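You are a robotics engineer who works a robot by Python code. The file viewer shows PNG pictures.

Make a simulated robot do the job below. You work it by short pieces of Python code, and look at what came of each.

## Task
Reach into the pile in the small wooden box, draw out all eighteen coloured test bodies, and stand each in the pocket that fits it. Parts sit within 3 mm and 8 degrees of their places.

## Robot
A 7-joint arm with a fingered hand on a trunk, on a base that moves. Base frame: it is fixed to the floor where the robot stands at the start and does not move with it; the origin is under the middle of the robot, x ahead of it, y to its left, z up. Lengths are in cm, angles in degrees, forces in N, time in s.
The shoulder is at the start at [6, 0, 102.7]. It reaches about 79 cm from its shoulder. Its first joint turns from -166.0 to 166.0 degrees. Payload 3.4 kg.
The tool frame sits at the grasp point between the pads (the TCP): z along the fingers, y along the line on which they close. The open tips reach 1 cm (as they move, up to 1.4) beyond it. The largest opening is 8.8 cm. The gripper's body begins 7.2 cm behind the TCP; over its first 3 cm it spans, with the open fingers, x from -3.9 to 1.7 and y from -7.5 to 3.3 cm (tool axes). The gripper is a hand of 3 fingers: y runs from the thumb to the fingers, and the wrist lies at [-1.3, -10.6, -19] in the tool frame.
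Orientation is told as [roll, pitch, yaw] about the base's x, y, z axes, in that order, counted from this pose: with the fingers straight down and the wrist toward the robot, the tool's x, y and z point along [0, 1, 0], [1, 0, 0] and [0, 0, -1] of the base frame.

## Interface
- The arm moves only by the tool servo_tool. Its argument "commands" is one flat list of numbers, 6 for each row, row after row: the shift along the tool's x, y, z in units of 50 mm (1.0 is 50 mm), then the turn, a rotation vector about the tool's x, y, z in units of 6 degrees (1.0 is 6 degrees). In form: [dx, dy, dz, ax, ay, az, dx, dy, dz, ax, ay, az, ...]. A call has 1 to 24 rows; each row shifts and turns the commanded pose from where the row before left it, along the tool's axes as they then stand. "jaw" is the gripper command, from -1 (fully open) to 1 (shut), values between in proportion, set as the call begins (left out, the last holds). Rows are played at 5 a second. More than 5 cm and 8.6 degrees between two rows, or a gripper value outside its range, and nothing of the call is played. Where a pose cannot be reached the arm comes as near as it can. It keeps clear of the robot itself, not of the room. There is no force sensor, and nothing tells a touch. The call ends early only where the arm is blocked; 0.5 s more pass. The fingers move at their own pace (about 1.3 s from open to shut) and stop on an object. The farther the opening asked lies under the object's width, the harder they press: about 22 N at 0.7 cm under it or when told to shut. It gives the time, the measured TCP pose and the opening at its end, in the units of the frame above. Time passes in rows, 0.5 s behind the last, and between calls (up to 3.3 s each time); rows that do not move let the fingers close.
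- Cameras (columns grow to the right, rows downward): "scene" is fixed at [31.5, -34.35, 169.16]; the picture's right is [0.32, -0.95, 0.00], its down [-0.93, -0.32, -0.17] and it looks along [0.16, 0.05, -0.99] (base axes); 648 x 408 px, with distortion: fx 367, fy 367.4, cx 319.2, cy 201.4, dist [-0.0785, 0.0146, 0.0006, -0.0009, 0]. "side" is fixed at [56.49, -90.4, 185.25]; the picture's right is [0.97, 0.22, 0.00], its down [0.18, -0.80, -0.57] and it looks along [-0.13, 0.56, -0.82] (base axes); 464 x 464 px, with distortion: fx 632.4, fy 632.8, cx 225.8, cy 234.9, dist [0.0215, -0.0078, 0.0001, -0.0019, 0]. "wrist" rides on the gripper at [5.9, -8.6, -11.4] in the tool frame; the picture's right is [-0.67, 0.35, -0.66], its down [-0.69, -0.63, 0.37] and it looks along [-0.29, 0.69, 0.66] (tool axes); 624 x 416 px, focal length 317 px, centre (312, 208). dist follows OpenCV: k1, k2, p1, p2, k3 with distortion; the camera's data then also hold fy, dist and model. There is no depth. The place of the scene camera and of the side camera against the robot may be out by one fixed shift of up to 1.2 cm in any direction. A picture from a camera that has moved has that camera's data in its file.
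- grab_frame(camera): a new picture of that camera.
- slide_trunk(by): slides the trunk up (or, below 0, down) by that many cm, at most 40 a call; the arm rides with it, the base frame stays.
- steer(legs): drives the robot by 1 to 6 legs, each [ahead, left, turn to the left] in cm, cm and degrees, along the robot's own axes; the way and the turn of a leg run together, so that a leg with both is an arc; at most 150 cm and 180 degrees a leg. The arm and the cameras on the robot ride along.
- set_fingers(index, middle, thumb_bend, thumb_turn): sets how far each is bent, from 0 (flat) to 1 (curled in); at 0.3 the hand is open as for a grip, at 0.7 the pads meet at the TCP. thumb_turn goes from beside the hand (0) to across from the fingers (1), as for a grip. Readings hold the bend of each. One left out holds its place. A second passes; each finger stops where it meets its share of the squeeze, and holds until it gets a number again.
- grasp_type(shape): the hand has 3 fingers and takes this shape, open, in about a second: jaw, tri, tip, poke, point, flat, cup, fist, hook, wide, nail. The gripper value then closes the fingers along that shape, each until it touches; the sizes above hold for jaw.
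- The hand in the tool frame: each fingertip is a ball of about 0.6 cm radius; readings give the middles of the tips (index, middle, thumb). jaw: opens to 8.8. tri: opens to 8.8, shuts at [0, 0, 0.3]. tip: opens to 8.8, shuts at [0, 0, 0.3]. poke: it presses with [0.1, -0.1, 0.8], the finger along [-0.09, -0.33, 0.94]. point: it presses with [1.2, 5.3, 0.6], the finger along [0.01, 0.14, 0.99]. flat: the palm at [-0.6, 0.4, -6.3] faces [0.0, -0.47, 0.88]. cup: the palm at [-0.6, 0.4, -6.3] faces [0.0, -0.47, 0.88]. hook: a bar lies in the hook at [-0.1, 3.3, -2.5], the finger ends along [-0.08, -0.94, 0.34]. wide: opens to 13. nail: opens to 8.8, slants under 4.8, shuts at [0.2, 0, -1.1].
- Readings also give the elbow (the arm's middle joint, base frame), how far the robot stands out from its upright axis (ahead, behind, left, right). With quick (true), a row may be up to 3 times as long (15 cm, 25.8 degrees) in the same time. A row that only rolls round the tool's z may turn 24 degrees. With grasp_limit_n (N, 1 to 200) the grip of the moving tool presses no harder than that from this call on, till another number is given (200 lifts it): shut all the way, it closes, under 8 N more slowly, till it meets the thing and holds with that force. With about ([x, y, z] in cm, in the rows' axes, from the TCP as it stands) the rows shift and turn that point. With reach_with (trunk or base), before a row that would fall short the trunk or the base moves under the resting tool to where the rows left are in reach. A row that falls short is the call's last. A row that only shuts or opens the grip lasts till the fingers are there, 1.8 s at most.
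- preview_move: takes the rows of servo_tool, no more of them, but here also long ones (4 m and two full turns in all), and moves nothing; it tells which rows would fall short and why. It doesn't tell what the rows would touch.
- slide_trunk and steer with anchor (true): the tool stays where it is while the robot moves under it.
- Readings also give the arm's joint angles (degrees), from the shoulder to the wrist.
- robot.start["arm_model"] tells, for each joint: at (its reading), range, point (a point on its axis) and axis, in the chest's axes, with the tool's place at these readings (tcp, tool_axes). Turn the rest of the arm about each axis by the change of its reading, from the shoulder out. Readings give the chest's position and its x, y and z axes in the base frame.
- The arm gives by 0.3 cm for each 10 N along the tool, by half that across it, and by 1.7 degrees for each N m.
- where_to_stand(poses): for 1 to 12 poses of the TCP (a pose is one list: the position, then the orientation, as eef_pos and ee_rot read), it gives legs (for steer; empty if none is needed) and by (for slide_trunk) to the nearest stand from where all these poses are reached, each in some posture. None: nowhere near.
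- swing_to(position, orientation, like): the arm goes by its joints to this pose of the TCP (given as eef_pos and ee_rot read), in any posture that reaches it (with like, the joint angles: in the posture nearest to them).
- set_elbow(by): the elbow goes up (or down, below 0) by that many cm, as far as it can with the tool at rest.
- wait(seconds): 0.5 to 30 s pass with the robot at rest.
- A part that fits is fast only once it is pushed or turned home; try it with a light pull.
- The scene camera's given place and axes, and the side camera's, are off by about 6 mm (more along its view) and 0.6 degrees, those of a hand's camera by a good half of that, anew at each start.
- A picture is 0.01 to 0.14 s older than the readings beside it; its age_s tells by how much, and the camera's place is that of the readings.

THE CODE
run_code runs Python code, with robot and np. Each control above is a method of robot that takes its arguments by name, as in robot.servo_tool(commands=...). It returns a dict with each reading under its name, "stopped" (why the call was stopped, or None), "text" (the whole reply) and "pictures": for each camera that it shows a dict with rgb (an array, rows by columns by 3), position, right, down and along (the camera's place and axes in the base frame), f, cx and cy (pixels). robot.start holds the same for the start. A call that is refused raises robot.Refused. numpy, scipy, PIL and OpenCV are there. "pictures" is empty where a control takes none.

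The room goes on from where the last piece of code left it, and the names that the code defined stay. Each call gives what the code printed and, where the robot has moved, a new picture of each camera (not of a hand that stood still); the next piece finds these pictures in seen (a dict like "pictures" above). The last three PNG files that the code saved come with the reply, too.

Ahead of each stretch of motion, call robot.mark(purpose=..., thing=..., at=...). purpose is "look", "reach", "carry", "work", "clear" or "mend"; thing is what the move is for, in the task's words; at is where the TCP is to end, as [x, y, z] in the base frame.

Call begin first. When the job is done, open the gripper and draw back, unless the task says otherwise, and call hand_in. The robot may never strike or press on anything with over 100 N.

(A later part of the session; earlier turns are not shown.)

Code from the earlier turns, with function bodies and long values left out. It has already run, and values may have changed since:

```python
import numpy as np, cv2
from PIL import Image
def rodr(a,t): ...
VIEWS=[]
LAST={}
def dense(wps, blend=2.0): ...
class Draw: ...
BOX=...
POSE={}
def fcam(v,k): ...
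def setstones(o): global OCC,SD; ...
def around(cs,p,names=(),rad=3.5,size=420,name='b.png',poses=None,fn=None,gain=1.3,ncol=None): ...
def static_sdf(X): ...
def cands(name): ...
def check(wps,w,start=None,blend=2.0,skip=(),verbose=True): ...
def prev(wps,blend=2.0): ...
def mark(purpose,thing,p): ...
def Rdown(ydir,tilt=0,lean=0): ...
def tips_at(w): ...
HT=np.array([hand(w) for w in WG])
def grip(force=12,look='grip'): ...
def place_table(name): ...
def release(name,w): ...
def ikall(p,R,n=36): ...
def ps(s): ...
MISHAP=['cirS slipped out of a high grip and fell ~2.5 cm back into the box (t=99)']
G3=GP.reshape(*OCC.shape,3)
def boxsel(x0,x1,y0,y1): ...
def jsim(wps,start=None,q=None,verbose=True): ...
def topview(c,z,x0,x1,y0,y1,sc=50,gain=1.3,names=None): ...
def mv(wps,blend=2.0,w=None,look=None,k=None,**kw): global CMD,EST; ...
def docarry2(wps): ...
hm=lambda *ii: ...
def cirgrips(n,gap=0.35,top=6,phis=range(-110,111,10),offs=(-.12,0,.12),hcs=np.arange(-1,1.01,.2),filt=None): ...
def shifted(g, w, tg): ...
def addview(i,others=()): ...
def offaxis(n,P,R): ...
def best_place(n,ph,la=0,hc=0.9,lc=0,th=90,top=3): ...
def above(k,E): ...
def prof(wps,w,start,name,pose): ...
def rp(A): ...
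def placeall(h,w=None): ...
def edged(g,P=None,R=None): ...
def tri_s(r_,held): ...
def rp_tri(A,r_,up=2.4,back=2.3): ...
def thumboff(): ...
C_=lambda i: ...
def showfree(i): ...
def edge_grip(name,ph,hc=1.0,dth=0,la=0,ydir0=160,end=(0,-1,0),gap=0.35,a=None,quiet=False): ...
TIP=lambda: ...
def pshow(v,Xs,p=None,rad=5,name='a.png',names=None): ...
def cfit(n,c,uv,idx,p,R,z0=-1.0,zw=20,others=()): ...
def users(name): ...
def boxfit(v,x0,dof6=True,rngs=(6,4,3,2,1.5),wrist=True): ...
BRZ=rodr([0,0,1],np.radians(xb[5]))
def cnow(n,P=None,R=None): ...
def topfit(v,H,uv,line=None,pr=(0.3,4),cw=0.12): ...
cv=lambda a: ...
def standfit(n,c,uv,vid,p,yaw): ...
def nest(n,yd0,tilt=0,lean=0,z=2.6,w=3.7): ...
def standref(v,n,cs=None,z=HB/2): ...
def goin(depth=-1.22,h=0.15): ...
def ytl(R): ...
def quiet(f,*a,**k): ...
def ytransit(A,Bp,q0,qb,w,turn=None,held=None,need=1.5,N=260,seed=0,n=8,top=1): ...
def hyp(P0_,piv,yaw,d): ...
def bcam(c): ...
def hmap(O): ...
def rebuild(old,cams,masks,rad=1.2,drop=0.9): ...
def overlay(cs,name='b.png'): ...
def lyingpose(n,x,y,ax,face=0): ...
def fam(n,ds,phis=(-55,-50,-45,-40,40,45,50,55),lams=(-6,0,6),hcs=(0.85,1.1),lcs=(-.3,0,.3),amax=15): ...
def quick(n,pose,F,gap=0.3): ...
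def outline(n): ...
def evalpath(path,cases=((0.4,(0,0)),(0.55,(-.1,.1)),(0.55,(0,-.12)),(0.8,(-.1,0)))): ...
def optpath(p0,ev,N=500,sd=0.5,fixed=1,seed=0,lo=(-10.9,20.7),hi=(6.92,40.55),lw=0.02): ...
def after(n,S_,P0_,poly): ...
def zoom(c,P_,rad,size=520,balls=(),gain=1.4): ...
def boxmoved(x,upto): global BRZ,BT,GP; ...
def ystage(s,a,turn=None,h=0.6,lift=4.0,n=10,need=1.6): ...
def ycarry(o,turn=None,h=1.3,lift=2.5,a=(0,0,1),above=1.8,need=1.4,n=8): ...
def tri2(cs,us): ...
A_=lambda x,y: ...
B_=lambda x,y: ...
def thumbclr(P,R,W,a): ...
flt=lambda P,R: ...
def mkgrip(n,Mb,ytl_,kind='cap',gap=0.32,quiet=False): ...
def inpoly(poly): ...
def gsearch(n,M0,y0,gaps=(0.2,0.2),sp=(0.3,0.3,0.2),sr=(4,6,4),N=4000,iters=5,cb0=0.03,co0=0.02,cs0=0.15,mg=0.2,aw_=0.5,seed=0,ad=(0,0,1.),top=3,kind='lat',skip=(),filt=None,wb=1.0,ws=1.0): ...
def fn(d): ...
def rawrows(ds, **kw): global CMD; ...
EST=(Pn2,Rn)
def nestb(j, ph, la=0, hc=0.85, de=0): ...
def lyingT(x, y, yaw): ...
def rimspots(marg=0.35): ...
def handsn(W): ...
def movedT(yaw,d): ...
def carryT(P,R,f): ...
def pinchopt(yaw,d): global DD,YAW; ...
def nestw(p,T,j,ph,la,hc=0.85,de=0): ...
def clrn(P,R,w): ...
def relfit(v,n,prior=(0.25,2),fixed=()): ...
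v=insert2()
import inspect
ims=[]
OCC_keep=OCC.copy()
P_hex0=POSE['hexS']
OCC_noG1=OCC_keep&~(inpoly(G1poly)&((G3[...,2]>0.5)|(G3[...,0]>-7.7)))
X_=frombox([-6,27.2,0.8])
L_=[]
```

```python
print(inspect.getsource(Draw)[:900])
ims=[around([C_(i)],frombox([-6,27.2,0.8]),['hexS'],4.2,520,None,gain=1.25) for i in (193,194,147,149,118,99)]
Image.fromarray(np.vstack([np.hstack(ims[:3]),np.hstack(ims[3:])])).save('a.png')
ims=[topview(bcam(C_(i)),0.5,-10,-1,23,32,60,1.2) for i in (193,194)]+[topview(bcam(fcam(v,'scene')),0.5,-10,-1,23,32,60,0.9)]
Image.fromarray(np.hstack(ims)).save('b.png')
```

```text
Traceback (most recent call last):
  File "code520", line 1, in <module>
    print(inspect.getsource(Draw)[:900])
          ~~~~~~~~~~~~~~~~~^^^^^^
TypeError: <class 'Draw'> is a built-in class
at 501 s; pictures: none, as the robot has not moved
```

```python
ims=[around([C_(i)],frombox([-6,27.2,0.8]),['hexS'],4.2,520,None,gain=1.25) for i in (193,194,147,149,118,99)]
Image.fromarray(np.vstack([np.hstack(ims[:3]),np.hstack(ims[3:])])).save('a.png')
ims=[topview(bcam(C_(i)),0.5,-10,-1,23,32,60,1.2) for i in (193,194)]+[topview(bcam(fcam(v,'scene')),0.5,-10,-1,23,32,60,0.9)]
Image.fromarray(np.hstack(ims)).save('b.png')
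```

```text
at 501 s; pictures: a.png, b.png
```

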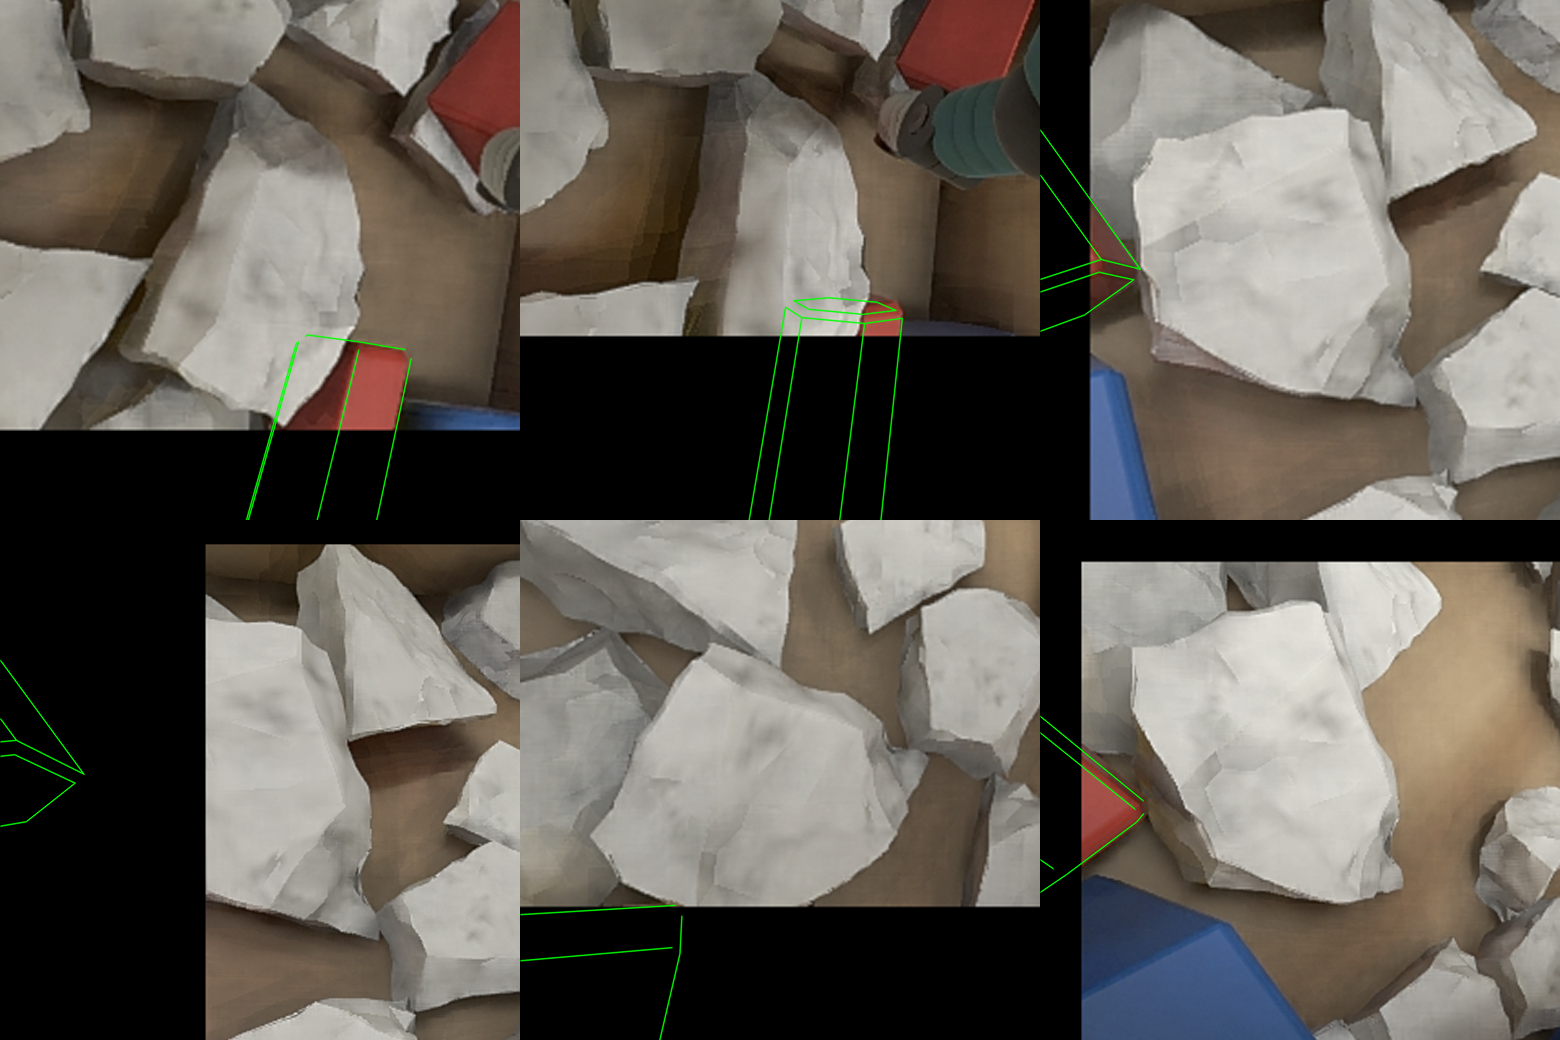

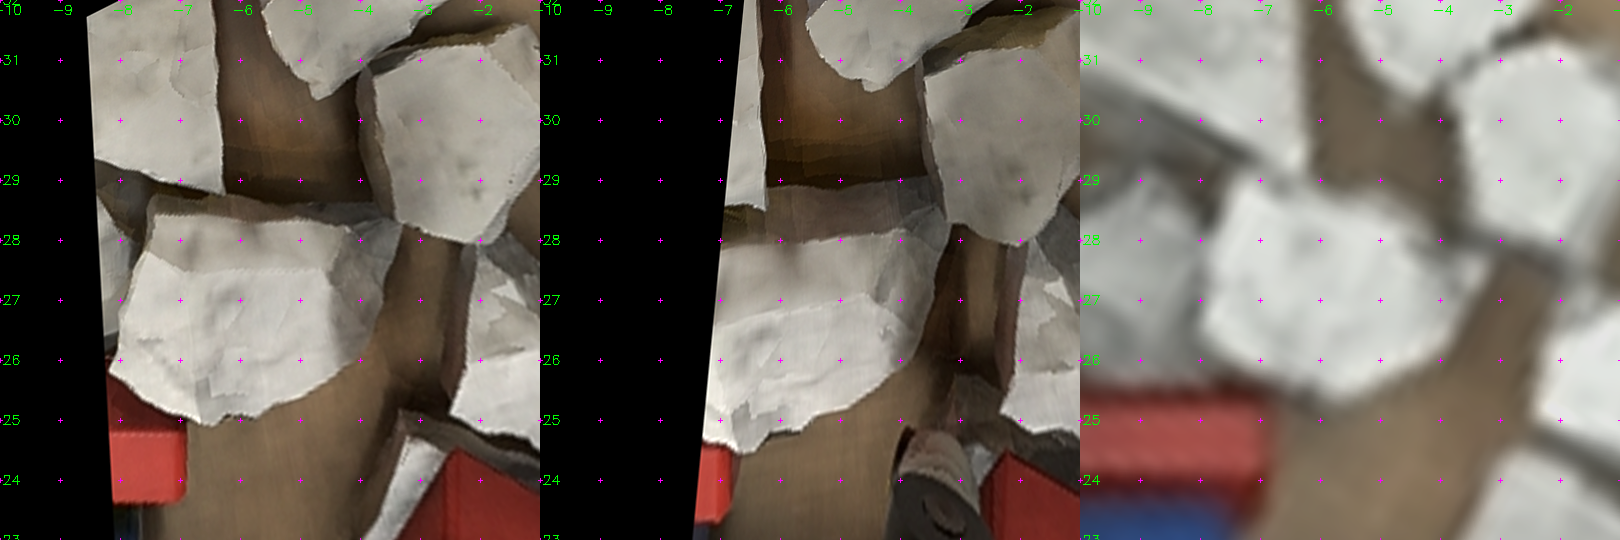

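```python
rows_=[np.hstack([topview(bcam(C_(i)),z,-8.5,-2.5,24.5,31.5,64,1.2) for i in (193,194,118,147)]) for z in (0.4,1.1)]
Image.fromarray(np.vstack(rows_)).save('b.png')
```

```text
at 501 s; pictures: b.png
```

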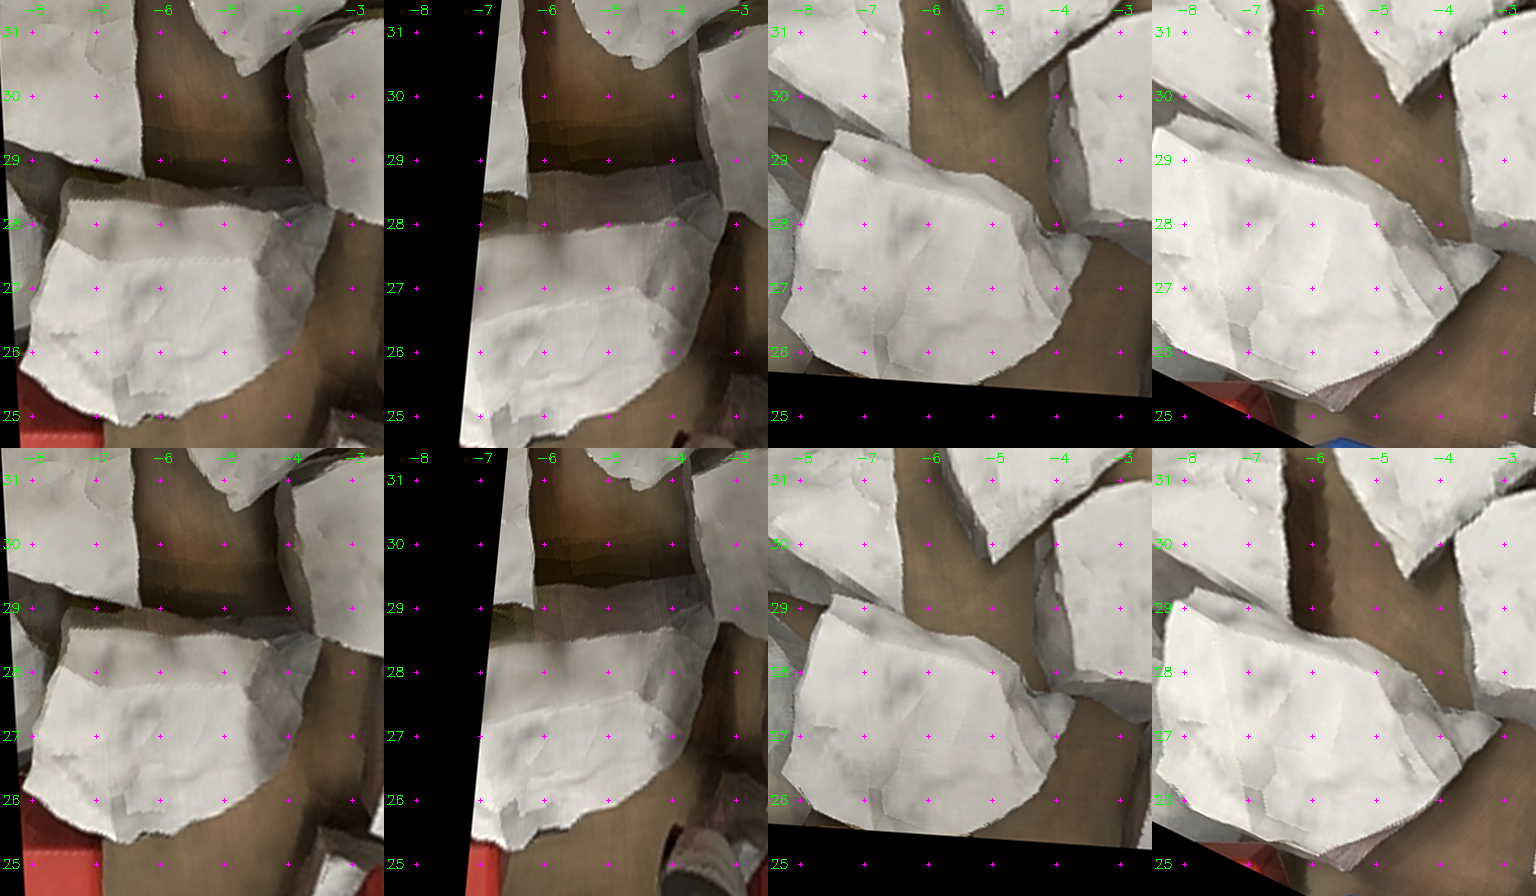

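```python
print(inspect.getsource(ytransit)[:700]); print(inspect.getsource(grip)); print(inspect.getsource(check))
Rg1=Rdown(82,0,-6); Wg1=4.15; T_=tips_at(Wg1)@Rg1.T; Pg1=frombox([-5.47,29.55,0.87])-T_[0]
print('tips',tobox(Pg1+T_).round(2).tolist(),'closed',tobox(Pg1+tips_at(3.3)@Rg1.T).round(2).tolist(),tobox(Pg1))
others=[n for n in POSE]
print(clrn(Pg1,Rg1,Wg1))
qs_,cq_=ikall(Pg1,Rg1,72); print([(qs_[j].round().astype(int).tolist(),round(cq_[j])) for j in np.argsort(cq_)[:4]])
others=[n for n in POSE if n!='triS']
for w_ in (2.5,3.2,4.15): print(w_,clrn(EST[0],EST[1],w_))
```

```text
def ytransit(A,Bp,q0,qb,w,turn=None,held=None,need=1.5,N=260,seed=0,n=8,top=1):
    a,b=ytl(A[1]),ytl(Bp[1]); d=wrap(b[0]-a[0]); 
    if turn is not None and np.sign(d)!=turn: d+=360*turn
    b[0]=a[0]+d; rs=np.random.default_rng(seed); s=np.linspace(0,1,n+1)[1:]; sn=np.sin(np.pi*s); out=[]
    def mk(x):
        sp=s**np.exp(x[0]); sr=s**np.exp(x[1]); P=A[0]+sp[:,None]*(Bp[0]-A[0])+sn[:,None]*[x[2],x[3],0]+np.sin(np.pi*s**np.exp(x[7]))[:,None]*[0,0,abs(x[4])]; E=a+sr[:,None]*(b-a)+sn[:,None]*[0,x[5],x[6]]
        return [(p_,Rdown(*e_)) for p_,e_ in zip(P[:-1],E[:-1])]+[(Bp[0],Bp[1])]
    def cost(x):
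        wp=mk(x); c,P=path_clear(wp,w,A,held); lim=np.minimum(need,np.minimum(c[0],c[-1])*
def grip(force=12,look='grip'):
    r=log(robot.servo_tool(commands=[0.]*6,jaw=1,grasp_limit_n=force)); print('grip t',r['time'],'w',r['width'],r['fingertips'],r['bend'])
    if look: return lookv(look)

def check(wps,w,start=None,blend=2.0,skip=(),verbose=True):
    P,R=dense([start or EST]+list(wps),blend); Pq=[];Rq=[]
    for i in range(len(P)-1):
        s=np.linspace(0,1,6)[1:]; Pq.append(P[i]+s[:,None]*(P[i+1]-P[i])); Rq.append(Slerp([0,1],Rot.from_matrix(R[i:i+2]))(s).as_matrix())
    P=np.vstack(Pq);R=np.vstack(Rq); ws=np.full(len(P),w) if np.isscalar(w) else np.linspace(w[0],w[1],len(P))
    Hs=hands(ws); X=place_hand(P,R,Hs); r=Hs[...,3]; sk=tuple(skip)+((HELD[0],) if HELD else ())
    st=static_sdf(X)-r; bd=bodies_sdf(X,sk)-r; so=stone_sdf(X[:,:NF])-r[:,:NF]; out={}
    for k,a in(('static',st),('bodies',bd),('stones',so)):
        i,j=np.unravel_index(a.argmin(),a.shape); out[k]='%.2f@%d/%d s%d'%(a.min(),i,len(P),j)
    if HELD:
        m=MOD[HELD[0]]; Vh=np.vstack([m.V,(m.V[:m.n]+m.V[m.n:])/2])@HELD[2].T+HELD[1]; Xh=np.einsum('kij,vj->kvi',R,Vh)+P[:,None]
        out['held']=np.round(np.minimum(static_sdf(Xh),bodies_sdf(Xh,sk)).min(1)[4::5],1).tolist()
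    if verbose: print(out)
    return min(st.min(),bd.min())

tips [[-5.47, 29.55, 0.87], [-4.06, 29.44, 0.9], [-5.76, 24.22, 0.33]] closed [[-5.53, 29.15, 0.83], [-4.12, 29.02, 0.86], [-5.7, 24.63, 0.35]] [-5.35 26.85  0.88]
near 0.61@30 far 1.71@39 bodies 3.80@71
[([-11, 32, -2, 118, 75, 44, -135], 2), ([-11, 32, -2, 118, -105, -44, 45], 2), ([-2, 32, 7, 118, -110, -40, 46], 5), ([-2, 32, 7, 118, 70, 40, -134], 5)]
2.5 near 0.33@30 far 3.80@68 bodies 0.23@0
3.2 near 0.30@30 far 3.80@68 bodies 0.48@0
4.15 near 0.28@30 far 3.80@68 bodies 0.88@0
at 501 s; pictures: none, as the robot has not moved
```

```python
others=['triS']
for w_ in (2.5,3.2,4.15): print(w_,clrn(EST[0],EST[1],w_))
others=[]; print(clrn(Pg1,Rg1,Wg1))
q_=np.array(LAST['joint angles']); A_=(EST[0]+[0,0,2.8],EST[1]); B_=(Pg1+[0,0,4.0],Rg1)
mid=ytransit(A_,B_,q_,np.array([-5,30,4,116,72,44,-135.]),4.15,need=1.5,n=7)
wpsG=[(A_[0],A_[1],2.5)]+mid[:-1]+[(B_[0],B_[1],2.5)]
check(wpsG,4.15,skip=['triS']); jsim(wpsG); prev(wpsG); print([tobox(p[0]).round(1).tolist() for p in wpsG],len(dense([EST]+wpsG)[0])-1)
```

```text
2.5 near 0.33@30 far 3.80@68 bodies 1.19@11
3.2 near 0.30@30 far 3.80@68 bodies 0.96@11
4.15 near 0.28@30 far 3.80@68 bodies 0.67@11
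near 0.61@30 far 1.71@39 bodies 0.43@20
ytransit cost 38 [-0.1 -0.3  2.3  1.3  8.2 -0.5 -4.1  0.6] zmax 12.9 [  13.   27.   24.  119.   57.   38. -121.]
{'static': '0.61@0/65 s2', 'bodies': '0.79@0/65 s11', 'stones': '3.03@64/65 s2'}
jsim step 4 travel [24, 29, 21, 4, 25, 31, 28] end [28, 31, 40, 119, 45, 32, -113] margin 28 |q6|min 26 arm clr 2.0 elbow [-24.   6.  44.]
every row is in reach
[[1.0, -2.2, 4.3], [1.0, 3.0, 5.1], [0.9, 7.7, 6.9], [0.4, 12.1, 9.4], [-0.5, 16.2, 11.9], [-1.8, 19.9, 12.9], [-3.5, 23.5, 10.7], [-5.3, 26.8, 4.9]] 13
at 501 s; pictures: scene, wrist, side
```

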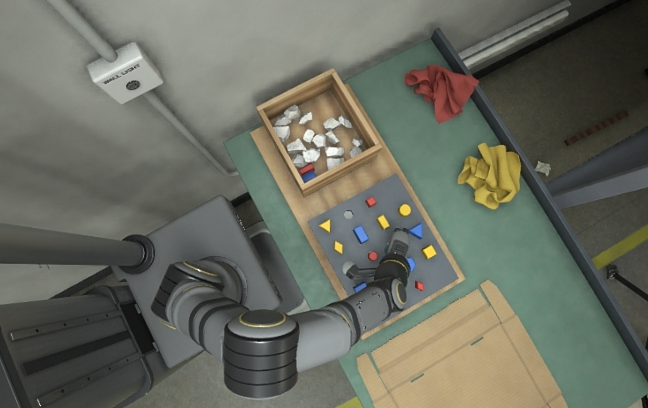

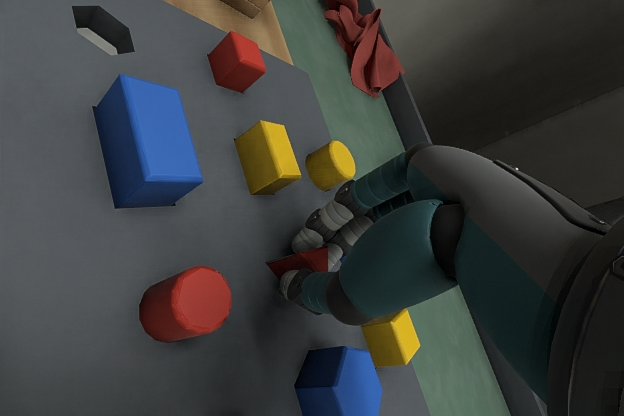

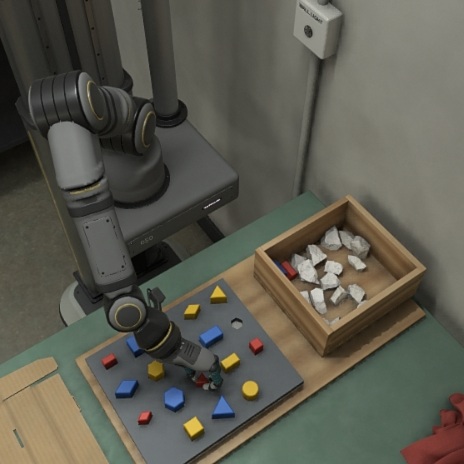

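```python
release('triS',4.15)
TARGET=None; mark('reach','stone that blocks the red hexagonal body',Pg1)
v=mv(wpsG,look='pre G1'); print(v['ngood'],v['sd'],tobox(v['F'][0]),tobox(v['F'][0]+v['tips']@v['F'][1].T).round(2).tolist())
ims=[topview(bcam(v['cam']),z,-9.5,-2.5,23,31.5,70,1.3) for z in (0.4,1.1)]
Image.fromarray(np.hstack(ims)).save('b.png')
```

```text
open 4.11 502.9
rows 13 t 506.0 at [-3.47 29.04  4.81] err [-0.1   0.04 -0.07] deg 0.35 w 4.1 q [24, 29, 36, 119, 49, 34, -116]
loc n=107/152 F [-3.51 28.98  4.89] vs reading [ 0.01 -0.03  0.07] sd [0.01 0.01 0.02]
view 207 true-est [-0.14 -0.02  0.  ] true-CMD [-0.17 -0.05  0.03]
107 [0.01 0.01 0.02] [-5.48 26.83  4.89] [[-5.59, 29.5, 4.85], [-4.14, 29.41, 4.89], [-5.9, 24.18, 4.45]]
at 506 s; pictures: scene, wrist, side, b.png
```

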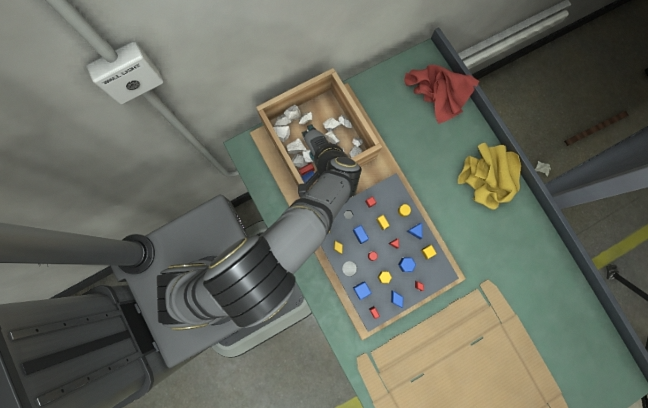

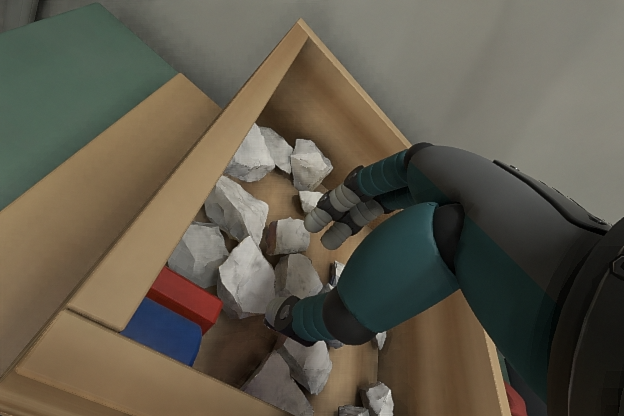

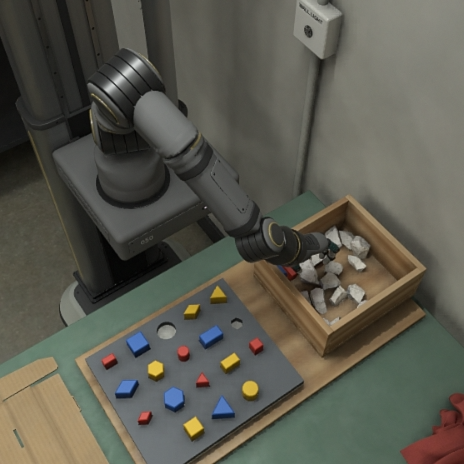

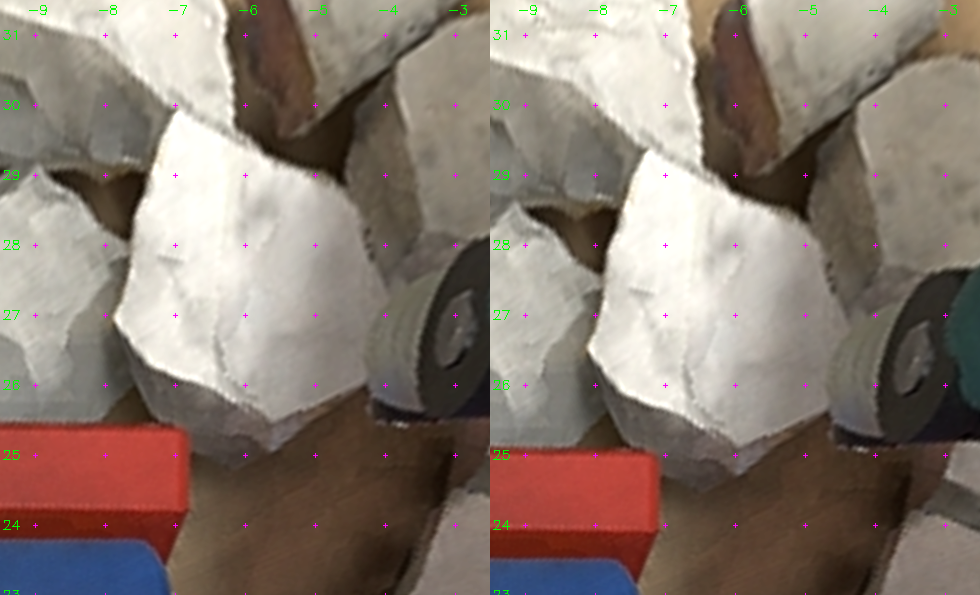

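```python
Rg1=Rdown(83.5,0,-6); Pg1=frombox([-5.47,29.55,0.87])-(tips_at(Wg1)@Rg1.T)[0]
wps=[(Pg1+[0,0,1.8],Rg1,2.2),(Pg1,Rg1,1.0)]
v=mv(wps,blend=1.0,k=0.8,look='at G1'); print(tobox(v['F'][0]+v['tips']@v['F'][1].T).round(2).tolist(),v['tips'].tolist())
def tv_(v,c0,rad=4.5,name='a.png',names=()):
    def fn(d):
        for t in v['tips']: d.ball(v['F'][0]+v['F'][1]@t,0.58)
    around([v['cam'],fcam(v,'side'),fcam(v,'scene')],frombox(c0),names,rad,520,name,fn=fn,gain=1.3)
tv_(v,[-5.5,27,0.6])
```

```text
rows 4 t 507.3 at [-3.05 29.19  1.02] err [0.26 0.19 0.14] deg 0.13 w 4.13 q [23, 38, 35, 117, 48, 30, -120]
loc n=95/129 F [-3.22 29.05  1.12] vs reading [-0.06 -0.15  0.05] sd [0.01 0.02 0.02]
view 208 true-est [0.09 0.05 0.24] true-CMD [-0.02  0.02  0.26]
[[-5.35, 29.57, 1.07], [-4.04, 29.4, 1.22], [-5.55, 24.24, 0.69]] [[0.48, 2.61, 0.32], [-0.84, 2.61, 0.17], [0.04, -2.71, 0.15]]
at 507 s; pictures: scene, wrist, side, a.png
```

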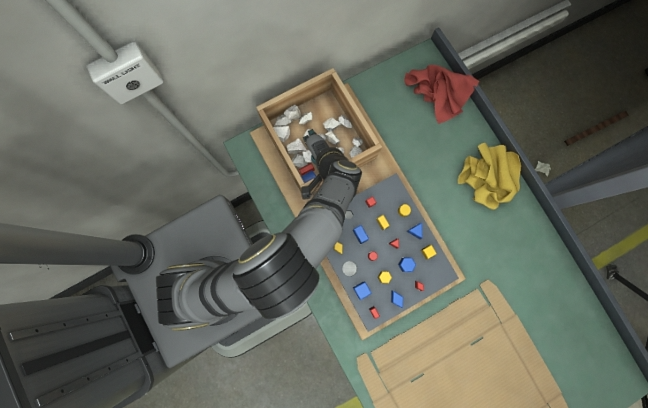

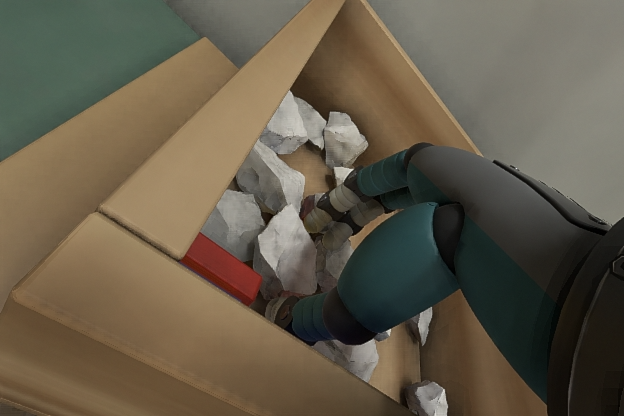

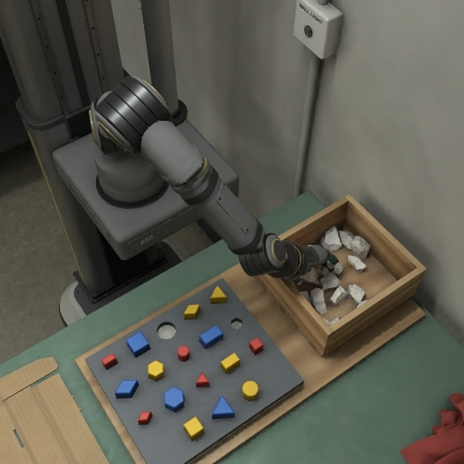

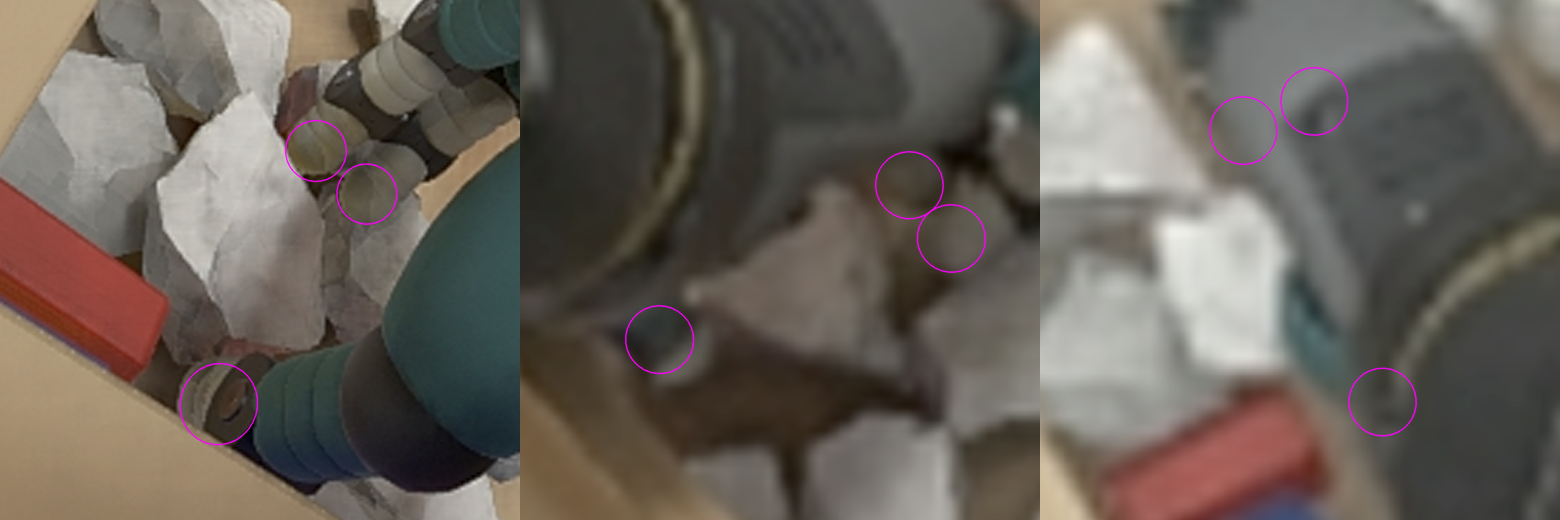

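```python
MISHAP.append('middle fingertip pressed on the edge of a stone (few N) when going round the blocking stone')
ims=[];CROP={}
for i in (147,99,207,208):
    c=C_(i); u=c.proj(frombox([-5.9,25.6,0.4])); h=50; d=Draw(c,(u[0]-h,u[1]-h,u[0]+h,u[1]+h),7,1.7); CROP[i]=(u[0]-h,u[1]-h); ims.append(d.im[:700,:700])
Image.fromarray(np.vstack([np.hstack(ims[:2]),np.hstack(ims[2:])])).save('a.png')
```

```text
at 507 s; pictures: a.png
```

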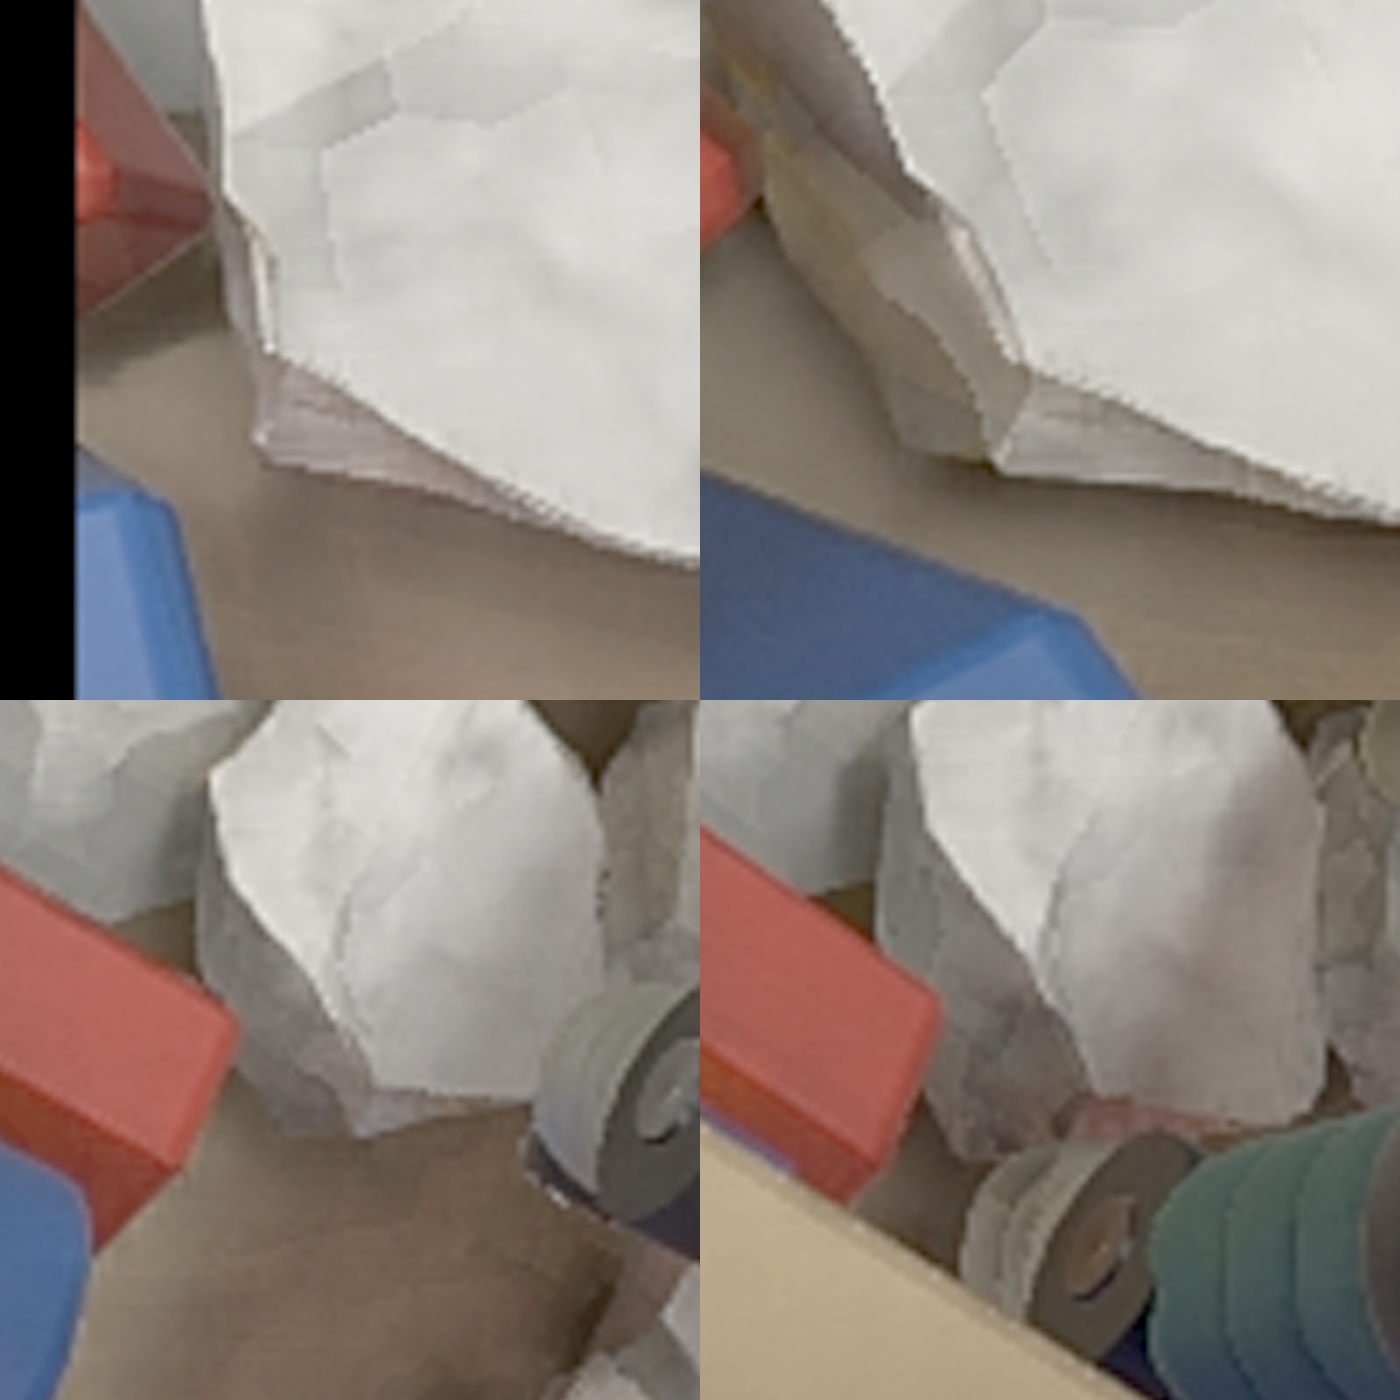

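```python
def U_(i,x,y): return np.array(CROP[i])+np.array([x%700,y%700])/7
def T_3(d): return tri2([C_(i) for i in d],[U_(i,*d[i]) for i in d])
print('top apex',T_3({147:(275,352),99:(1032,372),207:(378,1088),208:(1095,1097)}))
print('low apex',T_3({147:(255,438),99:(1000,458),207:(360,1130)}))
print('base',T_3({99:(905,445),207:(285,1135),208:(955,1155)}))
print('W top',T_3({147:(225,185),99:(912,175),207:(310,990),208:(1035,990)}))
```

```text
top apex (array([-5.92, 25.18,  1.01]), np.float64(2.9))
low apex (array([-5.71, 25.1 ,  0.45]), np.float64(2.0))
base (array([-5.84, 25.24, -0.48]), np.float64(2.5))
W top (array([-6.67, 25.36,  1.25]), np.float64(1.8))
at 507 s; pictures: none, as the robot has not moved
```

```python
r=rawrows([[-0.22,-0.05,0.06]]); v=grip(7); print(tobox(v['F'][0]+v['tips']@v['F'][1].T).round(2).tolist()); tv_(v,[-5.5,27,0.6])
```

```text
t 507.9 None [-3.34 29.09  1.08] [[0.48, 2.61, 0.32], [-0.94, 2.68, 0.25], [0.04, -2.71, 0.15]]
grip t 509.2 w 3.18 [[0.43, 2.07, 0.25], [-0.9, 1.71, 0.26], [-0.05, -2.64, 0.32]] [0.56, 0.61, 0.54, 1.0]
loc n=89/125 F [-3.51 28.91  1.06] vs reading [ 0.02 -0.16  0.04] sd [0.01 0.02 0.02]
view 209 true-est [-0.29 -0.14 -0.06] true-CMD [-0.09 -0.08  0.14]
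[[-5.66, 28.88, 1.03], [-4.38, 28.37, 0.98], [-5.74, 24.18, 0.47]]
at 510 s; pictures: scene, wrist, side, a.png
```

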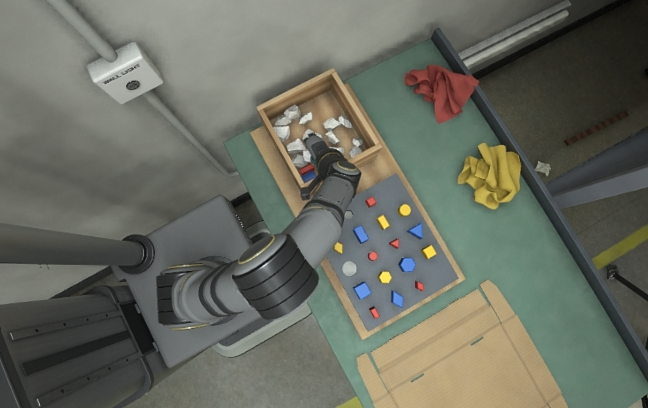

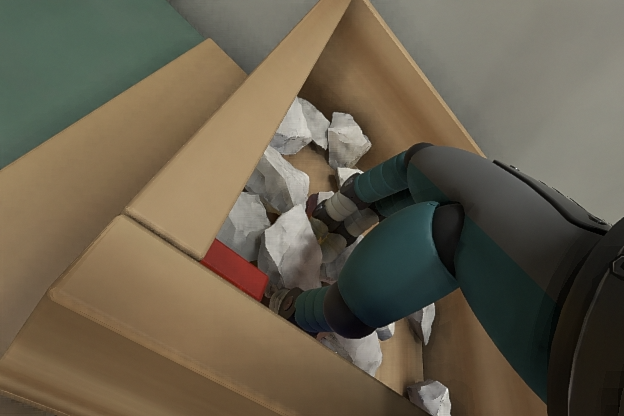

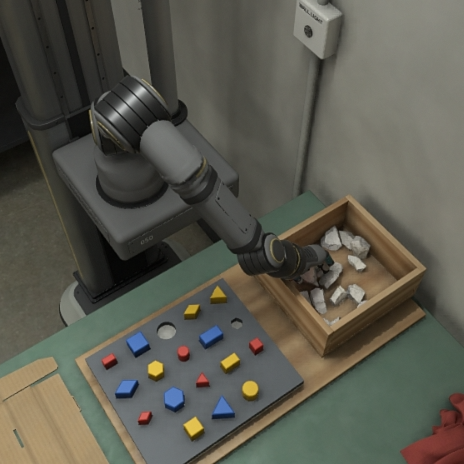

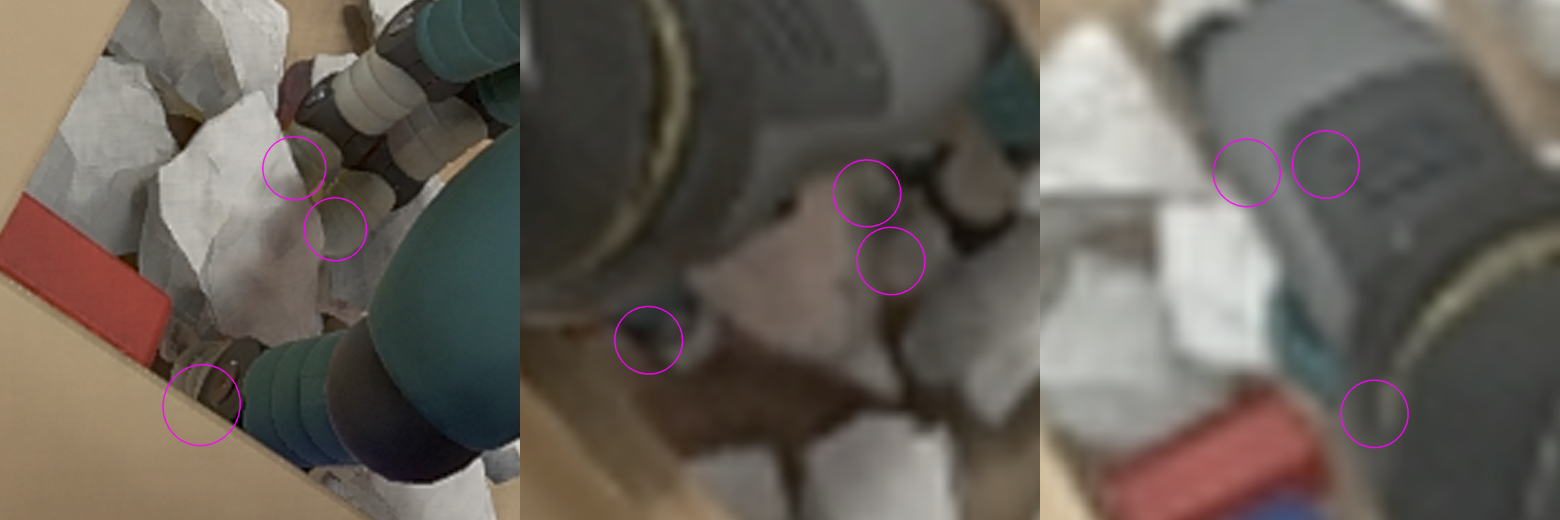

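```python
out_=np.array([(-8.1,26.3),(-7.6,28.8),(-5.2,28.4),(-3.3,27.6),(-4.1,26.2),(-5.75,24.95),(-6.7,25.2)]); Pn_=tobox(EST[0]); print(Pn_)
yw_=-35; Rz_=rodr([0,0,1],np.radians(yw_)); Pd_=frombox([2.9,37.0,Pn_[2]+0.05]); Rd_=Rz_@EST[1]
o2_=(out_-Pn_[:2])@Rz_[:2,:2].T+[2.9,37.0]; print(o2_.round(1).tolist(),tobox(Pd_+tips_at(4.1)@Rd_.T).round(2).tolist()); print(clrn(Pd_,Rd_,4.1))
im=topview(bcam(fcam(VIEWS[206],'scene')),0.0,-12,8,22,42,40,0.9); f_=lambda p:(int((p[0]+12)*40),int((42-p[1])*40))
cv2.polylines(im,[np.array([f_(p) for p in o2_])],True,(0,0,255),2)
for t in tobox(Pd_+tips_at(4.1)@Rd_.T): cv2.circle(im,f_(t),24,(255,0,0),1)
Image.fromarray(im).save('b.png')
wpsC=[(EST[0]+[0,0,1.2],EST[1],1.3),(EST[0]+[0.3,0.3,3.7],EST[1],2.2),(Pd_+[-0.3,-0.3,3.7],Rd_,3.0),(Pd_+[0,0,1.0],Rd_,2.0),(Pd_,Rd_,0.6)]
check(wpsC,3.3); jsim(wpsC); print(len(dense([EST]+wpsC)[0])-1)
```

```text
[-5.48 26.76  1.06]
[[0.5, 38.1], [2.3, 39.9], [4.1, 38.2], [5.2, 36.4], [3.7, 35.7], [1.6, 35.7], [1.0, 36.4]] [[4.27, 39.3, 1.1], [5.38, 38.43, 1.12], [1.13, 35.06, 0.57]]
near 0.19@4 far 1.67@29 bodies 3.80@71
{'static': '0.24@49/55 s4', 'bodies': '0.50@0/55 s20', 'stones': '-0.24@0/55 s0'}
jsim step 9 travel [32, 21, 18, 14, 35, 40, 50] end [5, 45, 37, 104, 58, -3, -93] margin 29 |q6|min 1 arm clr 2.0 elbow [-18.  12.  40.]
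11
at 510 s; pictures: b.png
```

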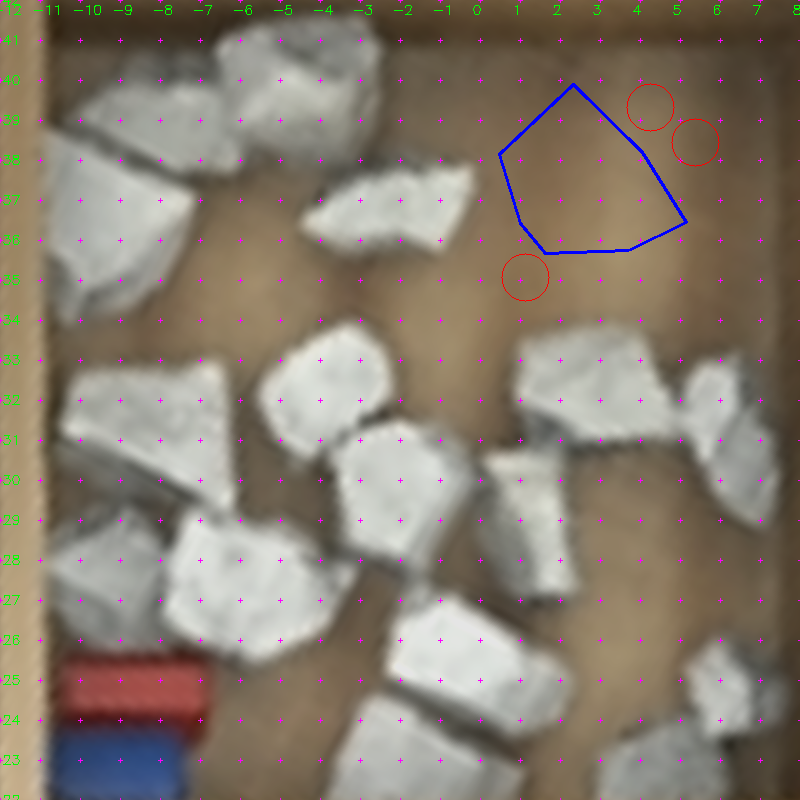

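```python
setstones(OCC_noG1|boxsel(0,5.3,35,39.5)&(G3[...,2]<2.0))
for dx in (0.9,1.3,1.8):
    POSE['hexS']=hyp(P_hex0,(-8.7,24.5),0,(dx,0)); c0_=tobox(POSE['hexS'][0]); print('dx',dx)
    gs_=gsearchn('hexS',c0_+[0,0,0.25],[0,-3,10],sr=(3,5,5),top=2,N=3000,iters=4,ad=(0.2,0,1),kind='cap',gaps=(0.3,0.2),cs0=0.25)
POSE['hexS']=P_hex0
qs_,cq_=ikall(gs_[0]['P'],gs_[0]['R'],72); print([(qs_[j].round().astype(int).tolist(),round(cq_[j])) for j in np.argsort(cq_)[:6]])
```

```text
dx 0.9
s-6.5 ytl [ -1. -16.   6.] w3.26 ang [6. 6. 6.] 6 clr [0.25 0.84 0.24 0.02] tips [[-5.27, 25.28, 0.14], [-5.2, 23.92, 0.53], [-10.21, 25.03, 0.76]] [-27, 24, 13, 127, 106, -37, -80]
s-6.5 ytl [ -0. -14.   6.] w3.26 ang [6. 6. 6.] 6 clr [0.26 0.79 0.25 0.02] tips [[-5.27, 25.28, 0.16], [-5.2, 23.91, 0.52], [-10.21, 24.98, 0.79]] [-25, 24, 14, 128, 105, -36, -79]
dx 1.3
s-5.1 ytl [-1.  3.  4.] w3.25 ang [5. 5. 5.] 5 clr [0.52 0.59 0.46 0.03] tips [[-4.86, 25.18, 0.38], [-4.81, 23.76, 0.32], [-9.81, 24.81, 0.74]] [-5, 20, 25, 136, 75, -22, -51]
s-5.3 ytl [-0. -7.  5.] w3.25 ang [5. 5. 5.] 5 clr [0.56 0.7  0.43 0.03] tips [[-4.87, 25.26, 0.28], [-4.8, 23.86, 0.47], [-9.81, 24.89, 0.76]] [-17, 22, 18, 132, 94, -29, -70]
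dx 1.8
s-4.8 ytl [-1.  5.  4.] w3.25 ang [4. 4. 4.] 5 clr [0.6  0.57 0.16 0.03] tips [[-4.36, 25.17, 0.42], [-4.31, 23.77, 0.31], [-9.31, 24.81, 0.75]] [-3, 20, 25, 136, 70, -20, -46]
s-4.9 ytl [-1.  7.  4.] w3.25 ang [5. 5. 5.] 5 clr [0.32 0.47 0.16 0.03] tips [[-4.36, 25.14, 0.43], [-4.31, 23.73, 0.26], [-9.31, 24.75, 0.76]] [0, 20, 26, 137, 62, -18, -39]
[([-17, 19, 11, 136, -112, 16, 139], 19), ([-17, 19, 11, 136, 68, -16, -41], 19), ([-32, 19, -5, 136, 63, -12, -33], 21), ([-32, 19, -5, 136, -117, 12, 147], 21), ([-3, 20, 25, 136, -110, 20, 134], 23), ([-3, 20, 25, 136, 70, -20, -46], 23)]
at 510 s; pictures: none, as the robot has not moved
```

```python
Pd_=frombox([2.7,36.3,Pn_[2]+0.05]); print(clrn(Pd_,Rd_,4.0))
wpsC=[(EST[0]+[0,0,1.2],EST[1],1.3),(EST[0]+[0.3,0.3,3.7],EST[1],2.2),(Pd_+[-0.4,-0.3,3.7],Rd_,3.0),(Pd_+[0,0,1.0],Rd_,2.0),(Pd_,Rd_,0.6)]
check(wpsC,3.3)
mark('carry','stone that blocks the red hexagonal body',Pd_)
v=mv(wpsC,look='G1 down'); print(v['width'],tobox(v['F'][0])); tv_(v,[2.5,37,0.5],5.5)
```

```text
near 0.62@12 far 1.95@28 bodies 3.80@71
{'static': '0.72@49/55 s12', 'bodies': '0.50@0/55 s20', 'stones': '-1.51@54/55 s0'}
rows 11 t 513.2 at [ 4.51 38.5   1.12] err [-0.11  0.01  0.01] deg 0.31 w 2.54 q [8, 46, 39, 106, 56, -4, -92]
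loc n=41/45 F [ 4.54 38.4   1.14] vs reading [ 0.09 -0.08  0.  ] sd [0.18 0.12 0.06]
view 210 true-est [-0.09 -0.09  0.03] true-CMD [-0.12 -0.12  0.09]
2.54 [ 2.61 36.21  1.14]
at 513 s; pictures: scene, wrist, side, a.png
```

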